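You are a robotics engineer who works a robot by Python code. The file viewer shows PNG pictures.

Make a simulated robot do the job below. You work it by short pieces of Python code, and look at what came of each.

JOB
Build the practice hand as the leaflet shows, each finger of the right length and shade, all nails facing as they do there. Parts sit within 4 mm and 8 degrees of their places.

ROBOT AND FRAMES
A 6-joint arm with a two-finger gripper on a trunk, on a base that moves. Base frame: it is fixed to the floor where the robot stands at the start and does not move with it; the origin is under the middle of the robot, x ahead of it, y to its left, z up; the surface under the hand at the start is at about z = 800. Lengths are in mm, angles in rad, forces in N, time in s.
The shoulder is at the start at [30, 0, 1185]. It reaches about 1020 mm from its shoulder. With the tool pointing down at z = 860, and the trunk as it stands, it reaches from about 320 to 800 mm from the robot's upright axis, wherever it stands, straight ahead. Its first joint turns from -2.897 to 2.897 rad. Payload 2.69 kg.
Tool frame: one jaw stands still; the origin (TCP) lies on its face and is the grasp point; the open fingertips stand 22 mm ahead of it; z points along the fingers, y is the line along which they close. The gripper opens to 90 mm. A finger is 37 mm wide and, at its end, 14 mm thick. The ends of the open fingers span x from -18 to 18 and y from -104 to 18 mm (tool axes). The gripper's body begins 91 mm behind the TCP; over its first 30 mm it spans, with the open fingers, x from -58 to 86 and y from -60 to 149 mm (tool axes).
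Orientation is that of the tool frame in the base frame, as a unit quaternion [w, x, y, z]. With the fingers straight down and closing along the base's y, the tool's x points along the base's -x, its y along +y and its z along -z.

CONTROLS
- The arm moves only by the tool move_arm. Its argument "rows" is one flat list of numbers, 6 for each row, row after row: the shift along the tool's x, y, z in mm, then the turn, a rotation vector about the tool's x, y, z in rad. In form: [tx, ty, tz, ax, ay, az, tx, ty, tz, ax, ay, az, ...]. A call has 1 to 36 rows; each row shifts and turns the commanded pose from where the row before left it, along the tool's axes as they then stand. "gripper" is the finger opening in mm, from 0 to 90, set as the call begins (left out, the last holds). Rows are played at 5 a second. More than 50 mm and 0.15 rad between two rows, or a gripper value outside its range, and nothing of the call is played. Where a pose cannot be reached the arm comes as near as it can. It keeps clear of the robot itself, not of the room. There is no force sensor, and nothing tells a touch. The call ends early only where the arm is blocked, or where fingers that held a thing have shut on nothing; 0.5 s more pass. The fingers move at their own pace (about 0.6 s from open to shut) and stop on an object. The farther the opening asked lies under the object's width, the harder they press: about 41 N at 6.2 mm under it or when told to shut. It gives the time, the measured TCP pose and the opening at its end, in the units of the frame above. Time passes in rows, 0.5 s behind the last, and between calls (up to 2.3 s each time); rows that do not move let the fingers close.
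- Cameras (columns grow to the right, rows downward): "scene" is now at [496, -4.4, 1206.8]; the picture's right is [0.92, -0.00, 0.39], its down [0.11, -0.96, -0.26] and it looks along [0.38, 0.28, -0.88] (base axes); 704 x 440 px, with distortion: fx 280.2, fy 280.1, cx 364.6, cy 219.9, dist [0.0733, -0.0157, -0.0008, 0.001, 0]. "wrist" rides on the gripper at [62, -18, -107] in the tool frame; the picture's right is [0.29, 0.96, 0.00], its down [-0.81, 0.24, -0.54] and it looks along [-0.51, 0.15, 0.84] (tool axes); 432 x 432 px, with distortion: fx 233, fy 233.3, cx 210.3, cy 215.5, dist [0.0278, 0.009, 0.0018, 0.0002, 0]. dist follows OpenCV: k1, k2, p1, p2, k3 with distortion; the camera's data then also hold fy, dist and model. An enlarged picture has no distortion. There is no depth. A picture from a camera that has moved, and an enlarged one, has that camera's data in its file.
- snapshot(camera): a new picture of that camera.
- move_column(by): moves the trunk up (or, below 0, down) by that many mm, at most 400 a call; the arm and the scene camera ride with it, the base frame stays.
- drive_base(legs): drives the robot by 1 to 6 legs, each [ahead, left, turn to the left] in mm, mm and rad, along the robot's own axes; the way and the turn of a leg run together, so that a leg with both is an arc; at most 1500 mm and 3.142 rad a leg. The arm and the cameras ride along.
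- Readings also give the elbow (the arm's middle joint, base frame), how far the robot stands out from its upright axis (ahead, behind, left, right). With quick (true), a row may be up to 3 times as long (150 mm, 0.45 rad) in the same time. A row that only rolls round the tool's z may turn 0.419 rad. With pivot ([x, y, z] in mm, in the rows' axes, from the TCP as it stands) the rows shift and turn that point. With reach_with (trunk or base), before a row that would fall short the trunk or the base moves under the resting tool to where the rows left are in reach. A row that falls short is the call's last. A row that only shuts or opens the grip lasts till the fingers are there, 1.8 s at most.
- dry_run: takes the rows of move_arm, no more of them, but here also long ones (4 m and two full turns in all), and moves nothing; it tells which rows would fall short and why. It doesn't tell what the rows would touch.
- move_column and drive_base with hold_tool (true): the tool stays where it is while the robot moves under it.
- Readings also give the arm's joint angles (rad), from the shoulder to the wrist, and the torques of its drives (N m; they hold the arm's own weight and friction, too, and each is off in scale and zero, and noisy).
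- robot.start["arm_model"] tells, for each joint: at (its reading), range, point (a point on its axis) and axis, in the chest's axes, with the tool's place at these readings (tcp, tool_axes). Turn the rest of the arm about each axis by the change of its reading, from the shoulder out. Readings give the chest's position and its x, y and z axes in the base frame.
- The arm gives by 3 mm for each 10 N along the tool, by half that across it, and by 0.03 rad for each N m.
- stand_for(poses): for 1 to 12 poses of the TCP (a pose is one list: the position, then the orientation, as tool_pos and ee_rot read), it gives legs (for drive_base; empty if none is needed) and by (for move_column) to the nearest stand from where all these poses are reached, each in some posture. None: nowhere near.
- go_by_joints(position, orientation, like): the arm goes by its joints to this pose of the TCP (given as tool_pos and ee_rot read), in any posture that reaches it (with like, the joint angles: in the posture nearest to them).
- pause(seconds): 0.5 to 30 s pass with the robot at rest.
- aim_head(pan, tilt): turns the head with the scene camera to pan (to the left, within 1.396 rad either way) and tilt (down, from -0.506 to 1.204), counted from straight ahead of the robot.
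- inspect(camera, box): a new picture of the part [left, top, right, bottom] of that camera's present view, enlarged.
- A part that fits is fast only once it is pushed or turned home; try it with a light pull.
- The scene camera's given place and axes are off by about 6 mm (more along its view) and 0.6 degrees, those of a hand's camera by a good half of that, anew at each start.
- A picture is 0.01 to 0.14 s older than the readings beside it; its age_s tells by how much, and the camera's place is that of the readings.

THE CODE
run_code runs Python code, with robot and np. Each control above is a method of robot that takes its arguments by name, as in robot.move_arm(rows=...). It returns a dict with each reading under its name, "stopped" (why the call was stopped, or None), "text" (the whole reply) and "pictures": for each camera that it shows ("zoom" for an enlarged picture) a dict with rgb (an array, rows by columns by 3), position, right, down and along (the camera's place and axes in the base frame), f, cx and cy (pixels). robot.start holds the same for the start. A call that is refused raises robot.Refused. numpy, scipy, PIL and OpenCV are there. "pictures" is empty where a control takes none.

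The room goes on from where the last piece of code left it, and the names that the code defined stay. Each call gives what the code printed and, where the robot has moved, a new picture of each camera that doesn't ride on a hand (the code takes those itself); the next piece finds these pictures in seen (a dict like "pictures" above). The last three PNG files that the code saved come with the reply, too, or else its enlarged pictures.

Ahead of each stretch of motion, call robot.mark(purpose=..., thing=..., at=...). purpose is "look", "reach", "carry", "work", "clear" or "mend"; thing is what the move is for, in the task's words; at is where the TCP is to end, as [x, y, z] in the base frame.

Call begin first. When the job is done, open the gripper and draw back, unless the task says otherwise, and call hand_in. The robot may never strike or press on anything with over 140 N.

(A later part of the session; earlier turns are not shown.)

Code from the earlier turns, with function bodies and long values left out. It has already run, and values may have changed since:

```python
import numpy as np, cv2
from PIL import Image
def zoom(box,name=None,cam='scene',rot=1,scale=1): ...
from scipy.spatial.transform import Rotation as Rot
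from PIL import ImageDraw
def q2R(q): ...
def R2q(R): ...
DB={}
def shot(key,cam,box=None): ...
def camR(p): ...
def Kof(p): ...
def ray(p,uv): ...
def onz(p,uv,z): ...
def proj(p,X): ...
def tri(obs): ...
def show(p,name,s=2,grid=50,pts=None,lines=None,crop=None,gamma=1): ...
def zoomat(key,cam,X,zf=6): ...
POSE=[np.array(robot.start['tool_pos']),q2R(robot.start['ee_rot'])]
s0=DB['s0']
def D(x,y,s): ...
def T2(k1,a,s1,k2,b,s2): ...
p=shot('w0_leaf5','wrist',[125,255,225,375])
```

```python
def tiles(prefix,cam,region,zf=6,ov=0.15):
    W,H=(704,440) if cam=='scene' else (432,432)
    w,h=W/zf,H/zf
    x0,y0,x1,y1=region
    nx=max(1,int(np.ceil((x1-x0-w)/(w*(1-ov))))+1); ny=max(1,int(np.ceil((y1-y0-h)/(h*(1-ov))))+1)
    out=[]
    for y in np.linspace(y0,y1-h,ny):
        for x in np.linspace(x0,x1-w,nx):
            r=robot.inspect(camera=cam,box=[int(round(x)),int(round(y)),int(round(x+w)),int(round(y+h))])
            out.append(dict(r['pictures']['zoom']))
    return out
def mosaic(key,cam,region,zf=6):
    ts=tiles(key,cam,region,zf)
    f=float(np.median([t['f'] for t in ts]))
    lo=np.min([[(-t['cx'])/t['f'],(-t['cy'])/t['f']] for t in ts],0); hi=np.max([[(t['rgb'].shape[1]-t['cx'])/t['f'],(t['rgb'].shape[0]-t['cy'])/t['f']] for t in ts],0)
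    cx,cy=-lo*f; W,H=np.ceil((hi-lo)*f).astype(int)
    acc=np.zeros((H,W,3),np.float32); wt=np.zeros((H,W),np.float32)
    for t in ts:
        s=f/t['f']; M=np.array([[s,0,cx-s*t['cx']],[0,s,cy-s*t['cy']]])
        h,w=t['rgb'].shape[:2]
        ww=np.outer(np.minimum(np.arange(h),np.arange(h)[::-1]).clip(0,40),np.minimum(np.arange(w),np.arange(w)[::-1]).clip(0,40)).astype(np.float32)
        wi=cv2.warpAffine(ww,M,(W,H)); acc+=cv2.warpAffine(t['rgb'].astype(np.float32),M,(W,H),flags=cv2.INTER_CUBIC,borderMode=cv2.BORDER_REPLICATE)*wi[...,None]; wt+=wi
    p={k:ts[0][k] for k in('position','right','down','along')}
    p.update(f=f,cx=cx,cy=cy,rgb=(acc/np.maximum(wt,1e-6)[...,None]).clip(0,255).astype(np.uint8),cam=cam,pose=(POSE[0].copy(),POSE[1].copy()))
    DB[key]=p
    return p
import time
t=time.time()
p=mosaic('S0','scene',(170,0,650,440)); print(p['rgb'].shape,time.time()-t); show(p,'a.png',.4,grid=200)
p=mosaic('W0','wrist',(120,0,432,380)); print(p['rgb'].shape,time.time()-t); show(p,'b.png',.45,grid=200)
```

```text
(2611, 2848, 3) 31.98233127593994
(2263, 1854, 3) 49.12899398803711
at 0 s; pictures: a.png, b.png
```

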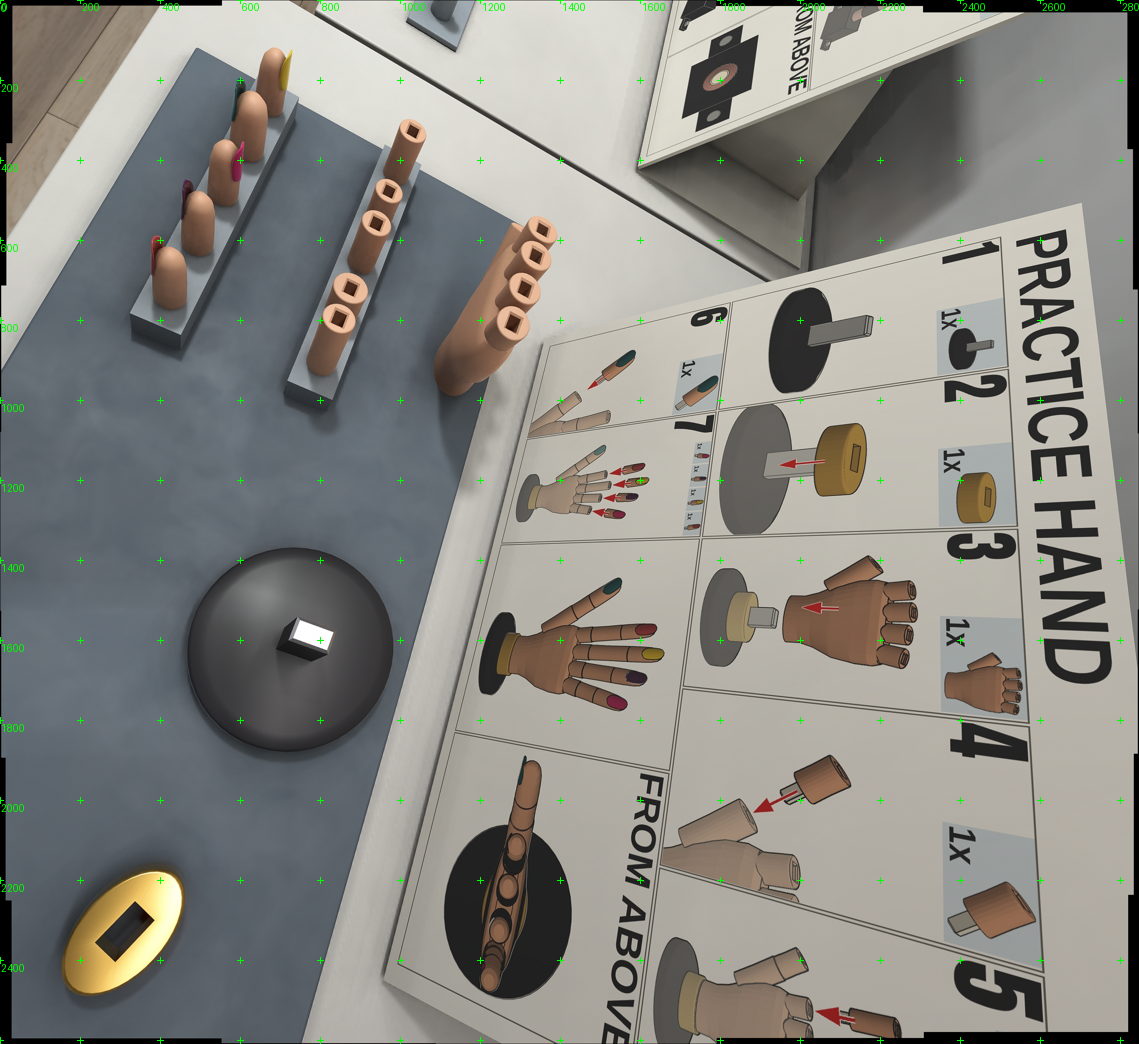

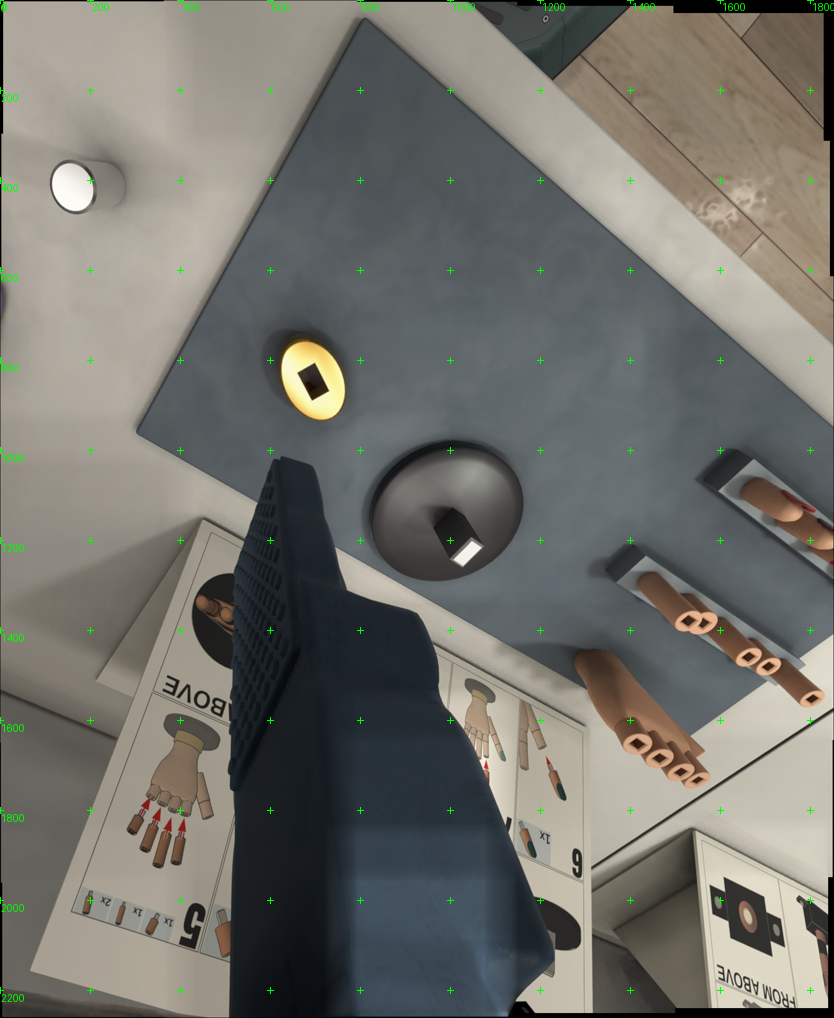

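```python
S0,W0=DB['S0'],DB['W0']
A=T2('S0',(384,980),.4,'W0',(203,518),.45)
B=T2('S0',(543,339),.4,'W0',(590,724),.45)
C=T2('S0',(731,302),.4,'W0',(584,878),.45)
Dd=T2('S0',(640,166),.4,'W0',(695,829),.45)
n=np.cross(B-A,C-A);n/=np.linalg.norm(n);print(n)
def onplane(p,uv,P,n):
    o,v=ray(p,uv); return o+v*((P-o)@n)/(v@n)
E=onplane(S0,D(1081,204,.4),A,n);F=onplane(W0,D(30,970,.45),A,n);print('top corners',E,F)
ex=(A-B)/np.linalg.norm(A-B); ey=np.cross(n,ex); ey*=-np.sign(ey[2])
def rect(p,O,ex,ey,W,H,s):
    u,v=np.meshgrid(np.arange(int(W*s))/s,np.arange(int(H*s))/s)
    X=O+u[...,None]*ex+v[...,None]*ey
    Xc=(X-p['position'])@camR(p)
    return cv2.remap(p['rgb'],(Xc[...,0]/Xc[...,2]*p['f']+p['cx']).astype(np.float32),(Xc[...,1]/Xc[...,2]*p['f']+p['cy']).astype(np.float32),cv2.INTER_CUBIC)
Image.fromarray(rect(S0,B+ex*150-ey*140,ex,ey,290,145,5)).save('a.png')
def totool(p,uv,axis,val):
    o,v=ray(p,uv); P,R=p['pose']; o=R.T@(o-P); v=R.T@v
    return o+v*(val-o[axis])/v[axis]
for xy in [(275,460),(296,648),(230,775),(233,575),(255,512)]: print(xy,totool(W0,D(*xy,.45),1,0),totool(W0,D(*xy,.45),0,18.5),totool(W0,D(*xy,.45),2,22))
show(W0,'b.png',1.2,grid=100,crop=(400,950,1100,1850),gamma=.6)
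```

```text
[ 615.14 -132.13  812.15] [1.99 1.99]
[747.16 300.42 771.85] [2.14 2.14]
[823.41 277.65 896.77] [3.92 3.92]
[893.42 562.78 736.32] [2. 2.]
[ 0.79 -0.29 -0.54]
top corners [ 926.24  267.98 1053.78] [ 768.09 -169.77 1058.32]
(275, 460) [21.28  0.    5.  ] [18.5   1.24 12.43] [14.93  2.83 22.  ]
(296, 648) [ 21.52   0.   -50.37] [ 18.5    1.35 -46.31] [-32.25  24.08  22.  ]
(230, 775) [ -5.3    0.   -46.38] [ 18.5   -6.45 -67.16] [-83.61  21.22  22.  ]
(233, 575) [-6.7   0.    7.48] [ 18.5   -6.69 -33.66] [-15.59   2.36  22.  ]
(255, 512) [8.92 0.   7.2 ] [ 18.5   -3.28 -12.94] [ 1.88  2.41 22.  ]
at 0 s; pictures: a.png, b.png
```

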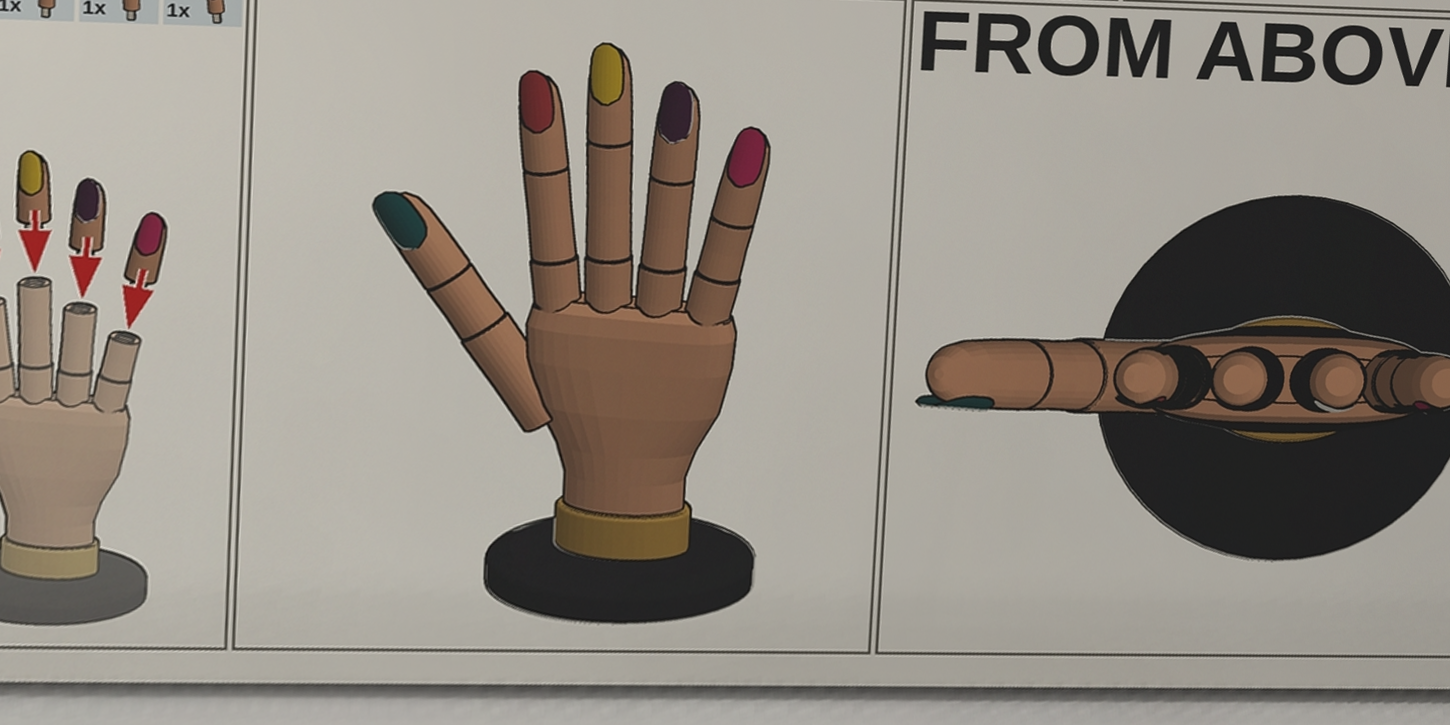

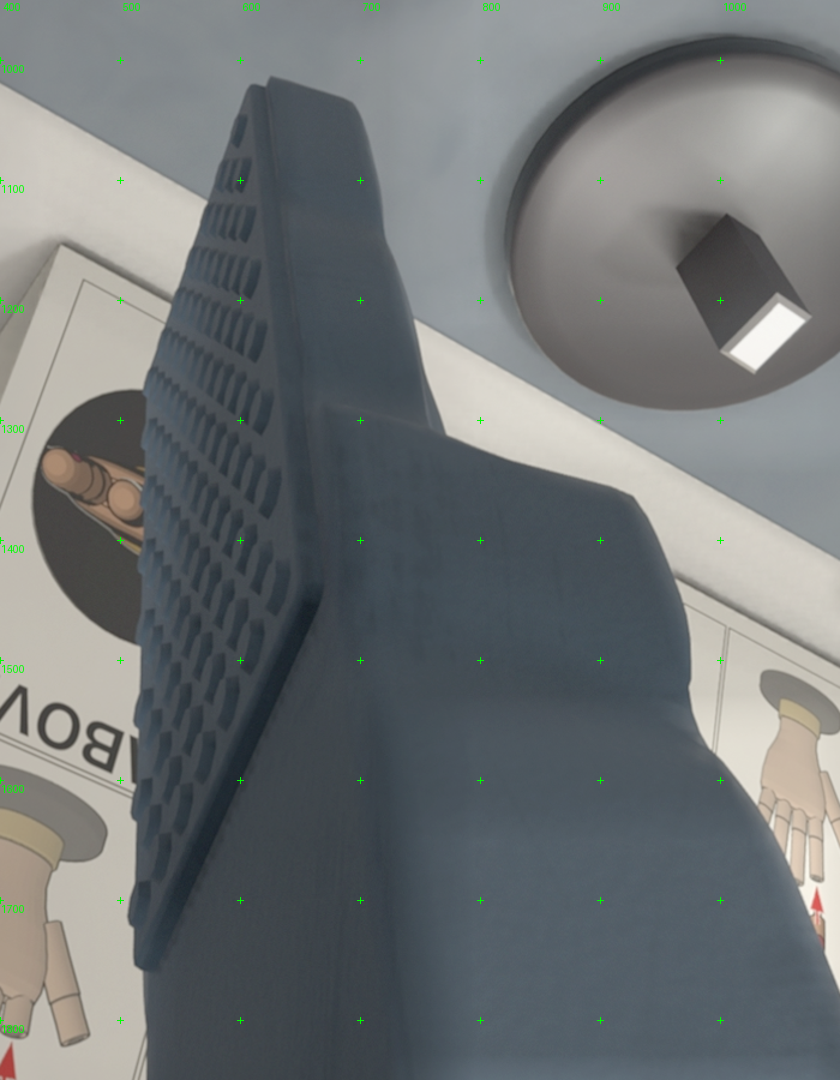

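```python
from scipy.spatial.transform import Slerp
from scipy.optimize import least_squares
R0=np.diag([-1.,1,-1])
def Rz(d): return Rot.from_euler('z',d,degrees=True).as_matrix()
def Ry(d): return Rot.from_euler('y',d,degrees=True).as_matrix()
def Rx(d): return Rot.from_euler('x',d,degrees=True).as_matrix()
def RT(yaw,ty=0,tx=0): return Rz(yaw)@R0@Ry(ty)@Rx(tx)
CMD=[POSE[0].copy(),R0.copy()]
def torows(poses,start=None):
    P,R=start if start is not None else CMD; rows=[]
    for p,r in poses:
        p=np.array(p,float)
        rows+=list(R.T@(p-P))+list(Rot.from_matrix(R.T@r).as_rotvec()); P,R=p,r
    return [float(x) for x in rows]
def dry(poses):
    try: print(robot.dry_run(rows=torows(poses))['text'])
    except robot.Refused as e: print('refused',e)
dry([((475,-75,890),RT(46.7)),((478,-78,828),RT(46.7)),((478,-78,900),RT(46.7)),((563,53,900),RT(-16.7)),((563,53,842),RT(-16.7)),((563,53,1040),RT(-16.7)),((650,255,960),RT(76)),((650,255,880),RT(76)),((650,255,980),RT(76)),((555,22,980),RT(163.3))])
dry([((563,53,1040),RT(-16.7)),((470,65,970),RT(-16.7,-33)),((490,60,930),RT(-16.7,-33)),((470,65,970),RT(-16.7,-33)),((480,240,900),RT(-104)),((480,240,850),RT(-104)),((480,240,900),RT(-14)),((520,400,900),RT(76)),((520,400,850),RT(76))])
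print(RT(-16.7,-33))
```

```text
every row is in reach
every row is in reach
[[-0.8   0.29  0.52]
 [ 0.24  0.96 -0.16]
 [-0.54  0.   -0.84]]
at 0 s; pictures: scene
```

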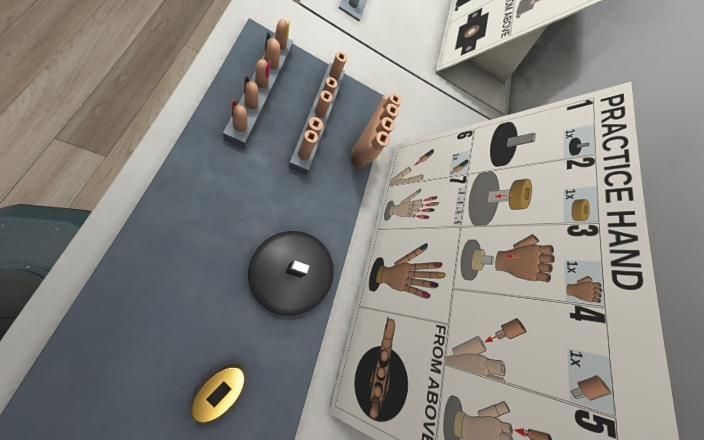

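```python
C6=np.array([463.0,-145.8,1121.2,0,0,0.])
def v2pose(v): return (np.array(v[:3],float),RT(*v[3:6]))
CMD=list(v2pose(C6))
LOG=[]
def plan(wps,vmax=42,wmax=0.135,blend=25,start=None,ease=1.5):
    W=[np.array(C6 if start is None else start,float)]+[np.array(list(w)+[0]*(6-len(w)),float) for w in wps]
    pts=[W[0]]
    for i in range(1,len(W)-1):
        a,b,c=W[i-1],W[i],W[i+1]
        bl=blend[i-1] if hasattr(blend,'__len__') else blend
        la,lc=np.linalg.norm((b-a)[:3])+1e-9,np.linalg.norm((c-b)[:3])+1e-9
        fa=min(bl/la,1.0 if i==1 else .5); fc=min(bl/lc,1.0 if i==len(W)-2 else .5)
        p0,p2=b+(a-b)*fa,b+(c-b)*fc
        pts+=list(np.linspace(pts[-1],p0,60)[1:])
        pts+=[(1-t)**2*p0+2*t*(1-t)*b+t*t*p2 for t in np.linspace(0,1,30)[1:]]
    pts+=list(np.linspace(pts[-1],W[-1],60)[1:]); pts=np.array(pts)
    d=np.diff(pts,axis=0)
    ds=np.maximum(np.linalg.norm(d[:,:3],axis=1)/vmax,np.radians(np.linalg.norm(d[:,3:],axis=1))/wmax)+1e-9
    s=np.r_[0,np.cumsum(ds)]
    n=1
    while True:
        k=np.arange(n)+.5; w=np.minimum(1,np.minimum(k+.25,n-k+.25)/ease) if ease else np.ones(n)
        if w.sum()>=s[-1]: break
        n+=1
    ss=np.cumsum(w)/w.sum()*s[-1]
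    return np.array([[np.interp(x,s,pts[:,j]) for j in range(6)] for x in ss])
def play(vs,gripper=None,quiet=False,**kw):
    global C6,CMD,LAST
    vs=[np.array(v,float) for v in vs]
    rows=torows([v2pose(v) for v in vs])
    if gripper is not None: kw['gripper']=float(gripper)
    r=robot.move_arm(rows=rows,**kw)
    C6=vs[-1].copy(); CMD=list(v2pose(C6)); LAST=r
    POSE[0]=np.array(r['tool_pos']);POSE[1]=q2R(r['ee_rot'])
    LOG.append((C6.copy(),{k:v for k,v in r.items() if k not in('pictures',)}))
    if not quiet:
        print('n',len(vs),'t',r['time'],'stopped',r['stopped'],'cmd',C6,'meas-cmd',POSE[0]-CMD[0],'rot(deg,tool)',np.degrees(Rot.from_matrix(CMD[1].T@POSE[1]).as_rotvec()),'w',r['width'])
        print('  q',r['joint angles'],'tau',r['joint torques'],'chest',r['chest position'])
    return r
def go(wps,gripper=None,**kw): return play(plan(wps,**kw),gripper)
cuffc=np.array([492.5,-92.,0])
tgt=cuffc+RT(46.7)[:,1]*25; tgt[2]=885
robot.mark(purpose='reach',thing='cuff',at=[float(x) for x in tgt])
r=go([list(tgt)+[46.7]],gripper=52)
print(r['text']); print(r['pictures'].keys())
p=shot('w1','wrist'); show(p,'a.png',gamma=.7); print({k:v for k,v in p.items() if k!='rgb'})
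print(POSE[1].T@(p['position']-POSE[0]), CMD[1].T@(p['position']-CMD[0]))
```

```text
n 8 t 2.1 stopped None cmd [474.31 -74.85 885.    46.7    0.     0.  ] meas-cmd [-1.81  0.05  1.4 ] rot(deg,tool) [ 0.05 -0.11  0.18] w 51.9
  q [0.166, 0.702, 0.0, 2.122, 0.0, 0.314, -0.981] tau [1.71, -21.24, -0.75, -4.19, -0.14, -0.21, 0.15] chest [3.6, -0.3, 1184.8]
time: 2.1
tool_pos: [472.5, -74.8, 886.4]
ee_rot: [0.001, -0.395, 0.919, 0.0]
width: 51.9
joint angles: [0.166, 0.702, 0.0, 2.122, 0.0, 0.314, -0.981]
joint torques: [1.71, -21.24, -0.75, -4.19, -0.14, -0.21, 0.15]
elbow: [319.4, -46.1, 1471.0]
joints allow a turn about the tool's z of: [4.014, -1.92]
trunk travel left (down, up): [-254.0, 286.0]
robot x, y, heading: [-2.9, 2.9, 0.003]
stands out: [536.0, 270.0, 270.0, 270.0]
chest position: [3.6, -0.3, 1184.8]
chest axes: [[1.0, 0.0, -0.003], [0.0, 1.0, 0.0004], [0.003, -0.0004, 1.0]]
head pan, tilt: [-0.407, -0.286]
dict_keys([])
{'position': array([ 444.6, -131.6,  993.8]), 'right': array([-0.89,  0.45,  0.  ]), 'down': array([0.38, 0.75, 0.54]), 'along': array([ 0.24,  0.48, -0.84]), 'f': 233.0, 'cx': 210.3, 'cy': 215.5, 'fy': 233.3, 'dist': array([0.03, 0.01, 0.  , 0.  , 0.  ]), 'model': 'radial', 'age_s': 0.022, 'cam': 'wrist', 'keys': {'stopped': None, 'taken': ''}}
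[  60.21  -18.93 -107.5 ] [  61.67  -17.3  -108.8 ]
at 2 s; pictures: scene, a.png
```

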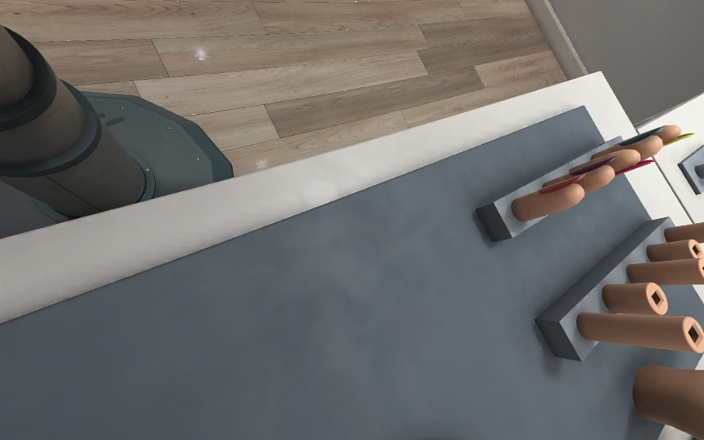

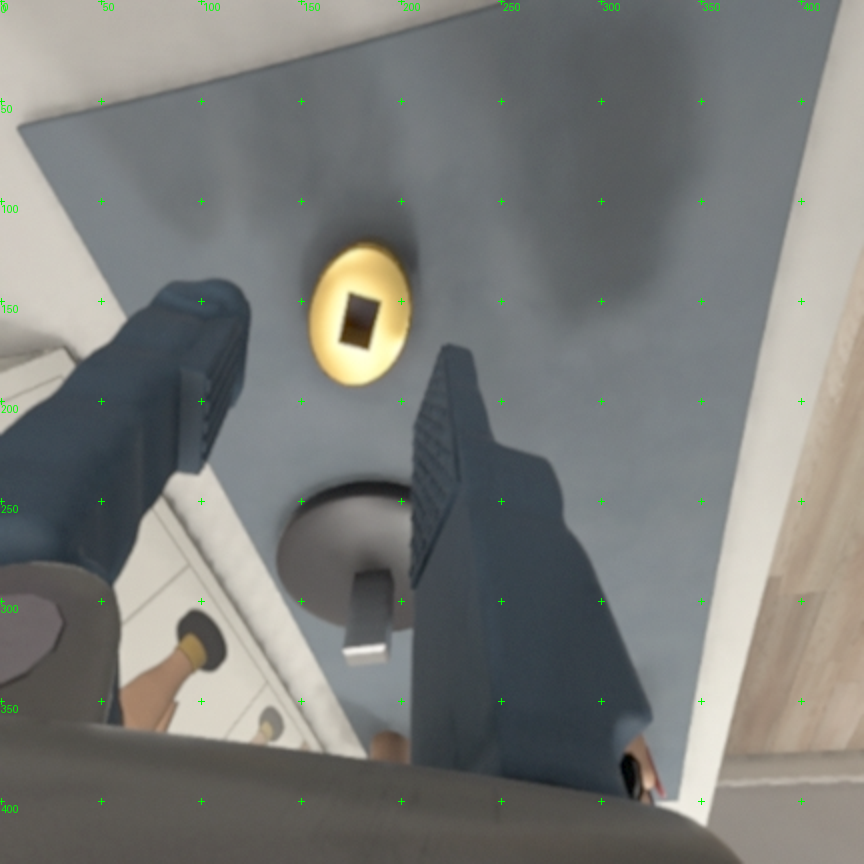

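```python
np.set_printoptions(precision=3,suppress=True)
s=seen['scene']; print({k:v for k,v in s.items() if k!='rgb'})
w1=DB['w1']; w0=DB['w0']
for a,b in((s0,w0),(s,w1)):
    print(camR(b).T@(a['position']-b['position'])); print(np.round(camR(b).T@camR(a),4).tolist())
print(CMD[1].T@(s['position']-CMD[0]), CMD[1].T@camR(s))
print(np.round(R0.T@camR(w0),4).tolist()); print(np.round(CMD[1].T@camR(w1),4).tolist())
print(R0.T@(w0['position']-np.array([463.0,-145.8,1121.2])))
```

```text
{'position': array([394.3,  47.1, 971.1]), 'right': array([0.631, 0.668, 0.395]), 'down': array([ 0.774, -0.578, -0.26 ]), 'along': array([ 0.055,  0.469, -0.881]), 'f': 280.2, 'cx': 364.6, 'cy': 219.9, 'fy': 280.1, 'dist': array([ 0.073, -0.016, -0.001,  0.001,  0.   ]), 'model': 'radial', 'age_s': 0.054}
[125.176 104.602  91.436]
[[-0.2653, -0.9509, 0.1593], [0.9542, -0.2826, -0.098], [0.1382, 0.1259, 0.9823]]
[124.871 103.614  93.011]
[[-0.2649, -0.9511, 0.1589], [0.9545, -0.2822, -0.0976], [0.1376, 0.126, 0.9825]]
[-33.886 141.865 -86.1  ] [[-0.919 -0.11  -0.379]
 [-0.001 -0.959  0.282]
 [-0.395  0.26   0.881]]
[[0.2894, -0.8085, -0.5124], [0.9572, 0.2433, 0.1567], [-0.002, -0.5358, 0.8443]]
[[0.2879, -0.8088, -0.5129], [0.9577, 0.2419, 0.156], [-0.0022, -0.5362, 0.8442]]
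[  62.2  -18.2 -106.5]
at 2 s; pictures: none, as the robot has not moved
```

```python
def setpose(p):
    p['cmd']=(CMD[0].copy(),CMD[1].copy()); p['li']=len(LOG); return p
for k in DB:
    if k!='w1': DB[k]['cmd']=(np.array([463.0,-145.8,1121.2]),R0.copy()); DB[k]['li']=0
setpose(DB['w1'])
p=setpose(mosaic('S1a','scene',(465,95,704,440))); show(p,'a.png',.5,grid=200)
p=setpose(mosaic('W1','wrist',(0,40,260,390))); show(p,'b.png',.5,grid=200,gamma=.7)
robot.mark(purpose='look',thing='fingertips and cuff',at=[float(x) for x in CMD[0]])
r=robot.aim_head(pan=0.2,tilt=0.78); print(r['text'])
```

```text
time: 3.8
tool_pos: [472.8, -74.5, 886.3]
ee_rot: [-0.002, -0.396, 0.918, 0.001]
width: 51.9
joint angles: [0.164, 0.703, 0.0, 2.121, 0.0, 0.318, -0.979]
joint torques: [1.16, -21.08, -0.54, -4.49, -0.26, -0.16, 0.2]
elbow: [318.0, -47.3, 1468.0]
trunk travel left (down, up): [-254.0, 286.0]
robot x, y, heading: [-2.9, 2.9, 0.003]
stands out: [536.0, 270.0, 270.0, 270.0]
chest position: [3.6, -0.3, 1184.8]
chest axes: [[1.0, 0.0, -0.003], [0.0, 1.0, 0.0004], [0.003, -0.0004, 1.0]]
head pan, tilt: [0.202, 0.778]
at 4 s; pictures: scene, a.png, b.png
```

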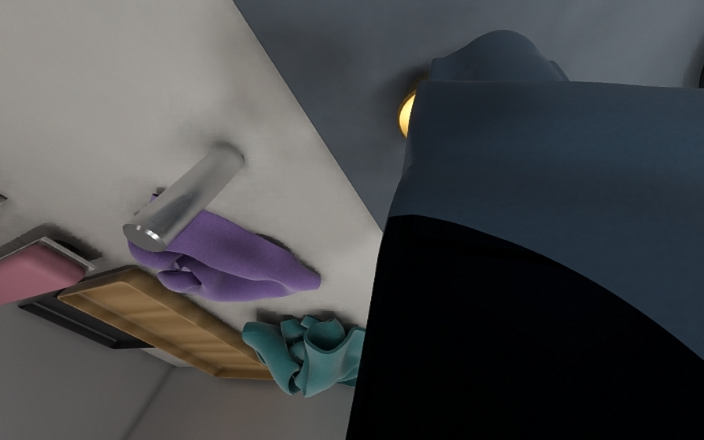

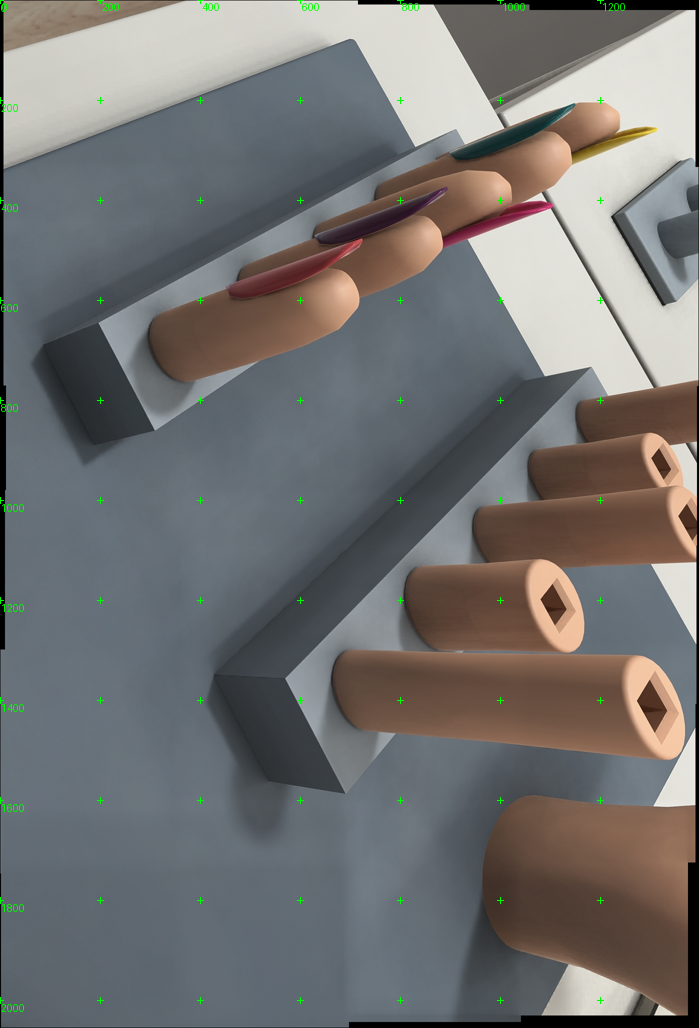

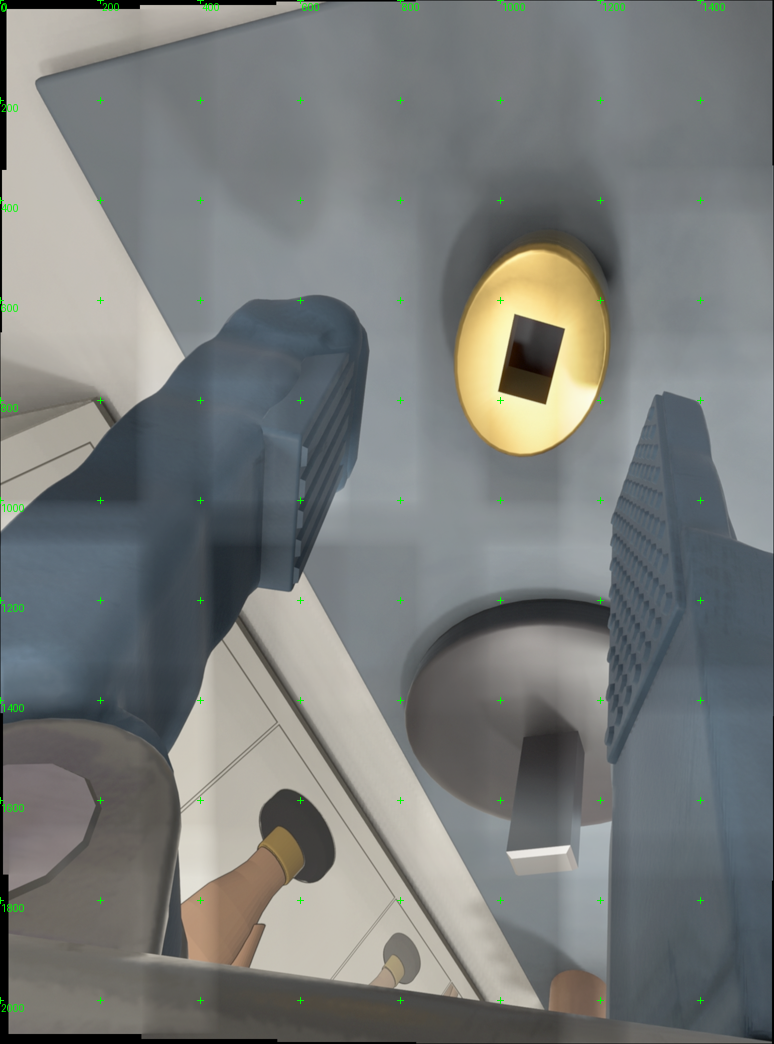

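```python
s=setpose(shot('s1b','scene')); print({k:v for k,v in s.items() if k!='rgb'})
print(CMD[1].T@(s['position']-CMD[0]), CMD[1].T@camR(s))
def TW(x): return CMD[0]+np.atleast_2d(x)@CMD[1].T
L=[proj(s,TW([[0,-9,z] for z in range(0,200,10)])),proj(s,TW([[-15,0,-40],[-15,0,22],[15,0,22],[15,0,-40]]))]
show(s,'a.png',1.6,lines=L,pts=L[0],gamma=.5)
p=shot('_t','wrist'); show(p,'b.png',gamma=.7); print(p['position'],p['right'],p['down'])
```

```text
{'position': array([432.9, -58.6, 965. ]), 'right': array([ 0.671,  0.713, -0.202]), 'down': array([ 0.616, -0.386,  0.687]), 'along': array([ 0.412, -0.585, -0.698]), 'f': 280.2, 'cx': 364.6, 'cy': 219.9, 'fy': 280.1, 'dist': array([ 0.073, -0.016, -0.001,  0.001,  0.   ]), 'model': 'radial', 'age_s': 0.038, 'cam': 'scene', 'keys': {'stopped': None, 'taken': ''}, 'cmd': (array([474.306, -74.855, 885.   ]), array([[-0.686, -0.728,  0.   ],
       [-0.728,  0.686,  0.   ],
       [ 0.   ,  0.   , -1.   ]])), 'li': 1}
[ 16.567  41.282 -80.   ] [[-0.979 -0.142  0.144]
 [ 0.    -0.713 -0.701]
 [ 0.202 -0.687  0.698]]
[ 444.  -130.3  993.5] [-0.893  0.449  0.003] [0.381 0.754 0.536]
at 4 s; pictures: a.png, b.png
```

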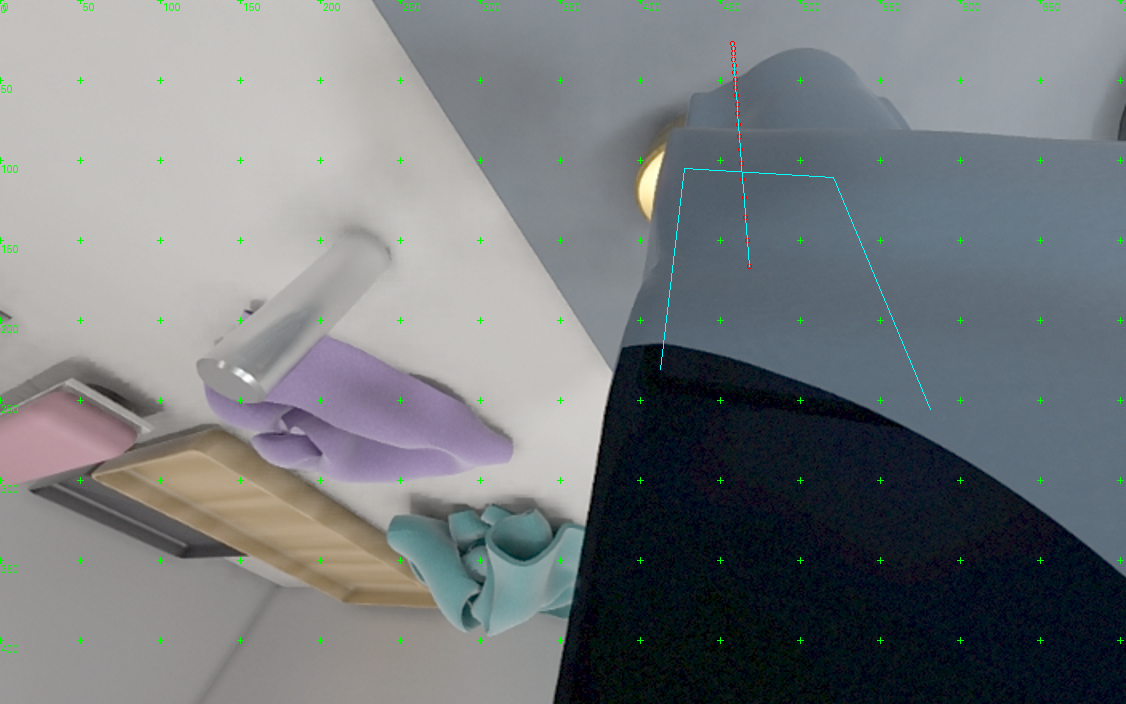

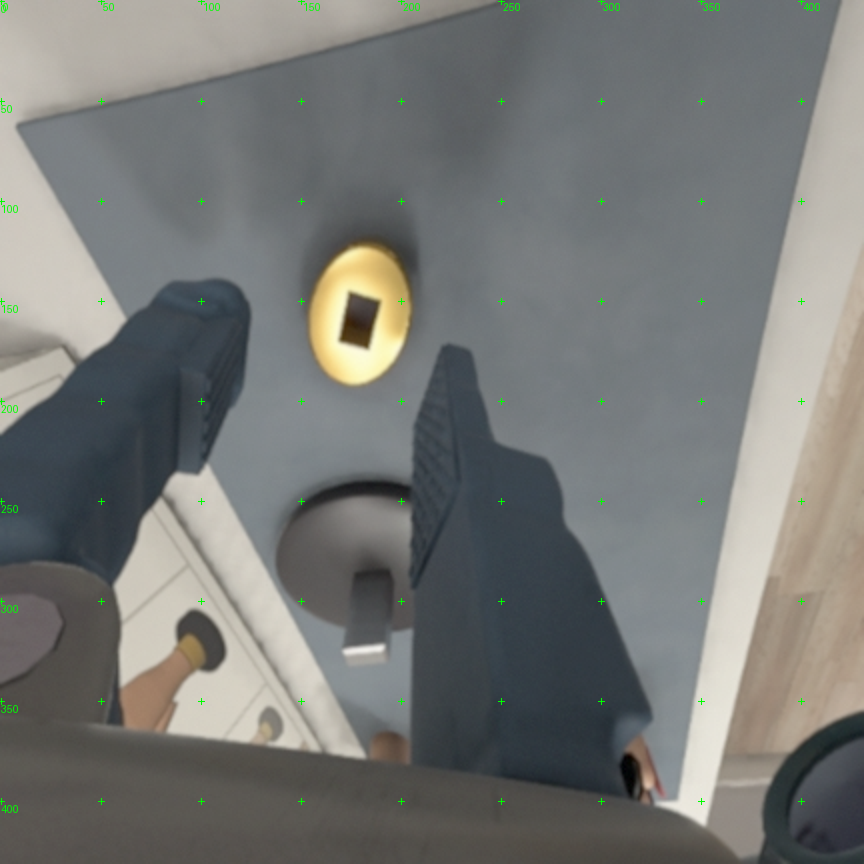

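```python
r=robot.aim_head(pan=0.0,tilt=0.27); print(r['tool_pos'],r['ee_rot'],r['head pan, tilt'])
s=setpose(shot('s1c','scene'))
print(CMD[1].T@(s['position']-CMD[0]), CMD[1].T@camR(s))
L=[proj(s,TW([[0,-9,z] for z in range(20,200,10)])),proj(s,TW([[-15,0,10],[-15,0,22],[15,0,22],[15,0,10]]))]
show(s,'a.png',1.6,lines=L,pts=L[0],gamma=.7)
show(DB['W1'],'b.png',1.3,grid=100,crop=(250,520,850,1350),gamma=.55)
```

```text
[472.8, -74.5, 886.3] [-0.002, -0.396, 0.918, 0.001] [0.0, 0.272]
[ -0.631  89.229 -65.   ] [[-1.    -0.     0.002]
 [-0.    -0.964 -0.266]
 [ 0.002 -0.267  0.964]]
at 5 s; pictures: scene, a.png, b.png
```

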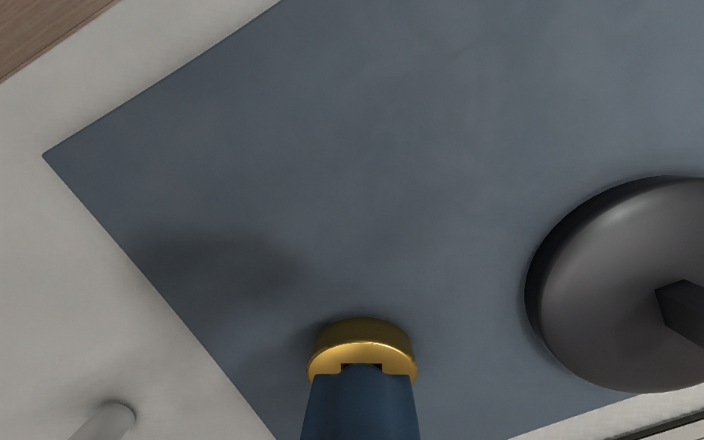

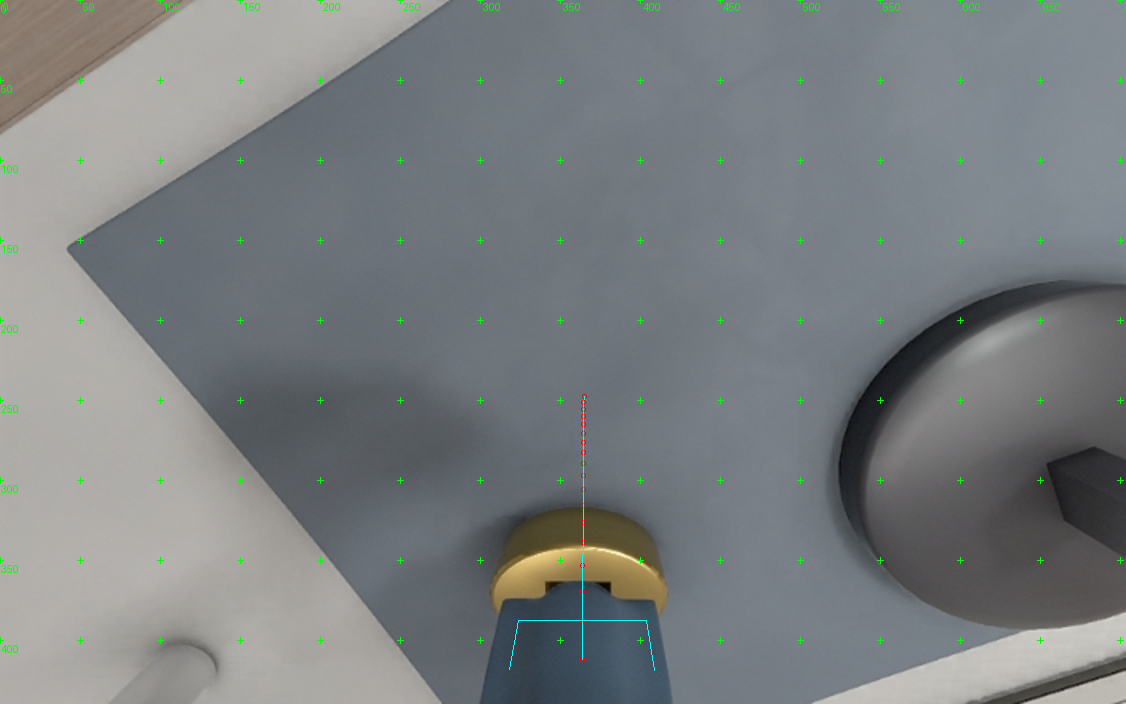

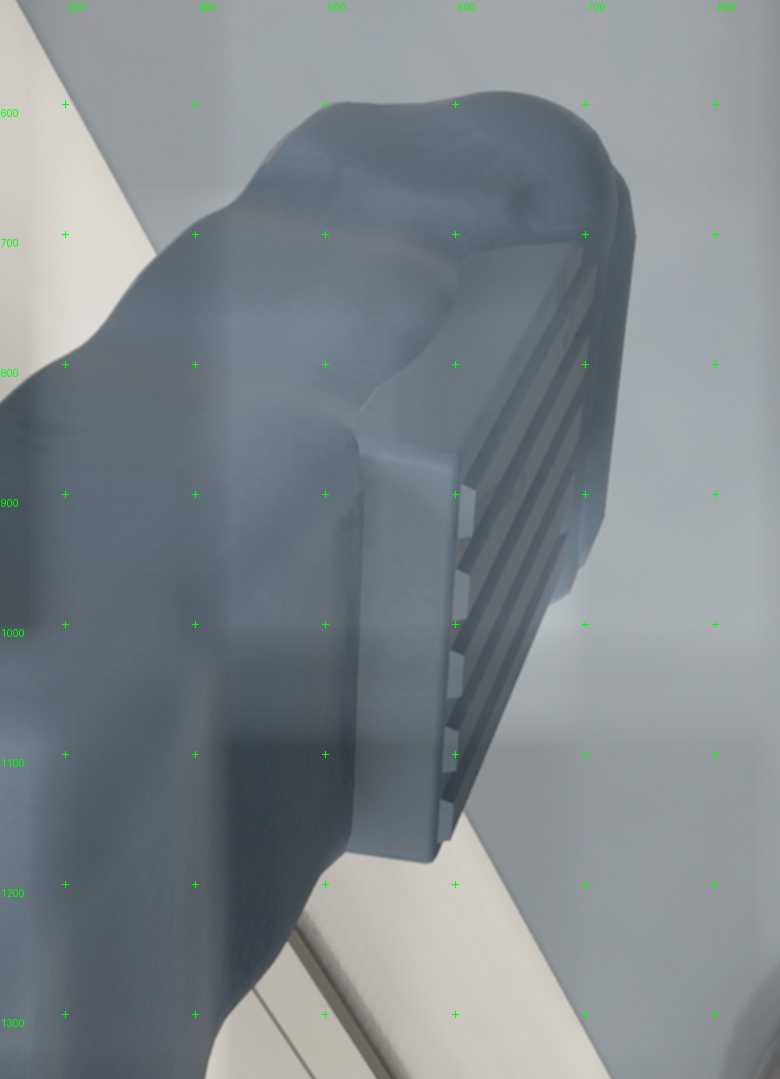

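```python
def mosaic2(key,cam,regions,zf=6):
    global tiles
    t0=tiles
    ts=sum([t0(key,cam,r,zf) for r in regions],[])
    tiles=lambda *a,**k: ts
    try: p=mosaic(key,cam,None,zf)
    finally: tiles=t0
    return setpose(p)
def box_at(cam,u,v,zf=6):
    W,H=(704,440) if cam=='scene' else (432,432)
    w,h=W/zf/2,H/zf/2
    u=min(max(u,w),W-w); v=min(max(v,h),H-h)
    return (u-w,v-h,u+w-1e-6,v+h-1e-6)
p=mosaic2('S1c','scene',[(304,305,421,440),(510,170,704,440),box_at('scene',50,155),box_at('scene',115,410),box_at('scene',220,40),box_at('scene',200,350)]); show(p,'a.png',.35,grid=200,gamma=.7)
p=mosaic2('W1c','wrist',[(140,110,250,345),box_at('wrist',20,65),box_at('wrist',30,180),box_at('wrist',325,380),box_at('wrist',400,60),box_at('wrist',200,20)]); show(p,'b.png',.45,grid=200,gamma=.7)
```

```text
at 5 s; pictures: a.png, b.png
```

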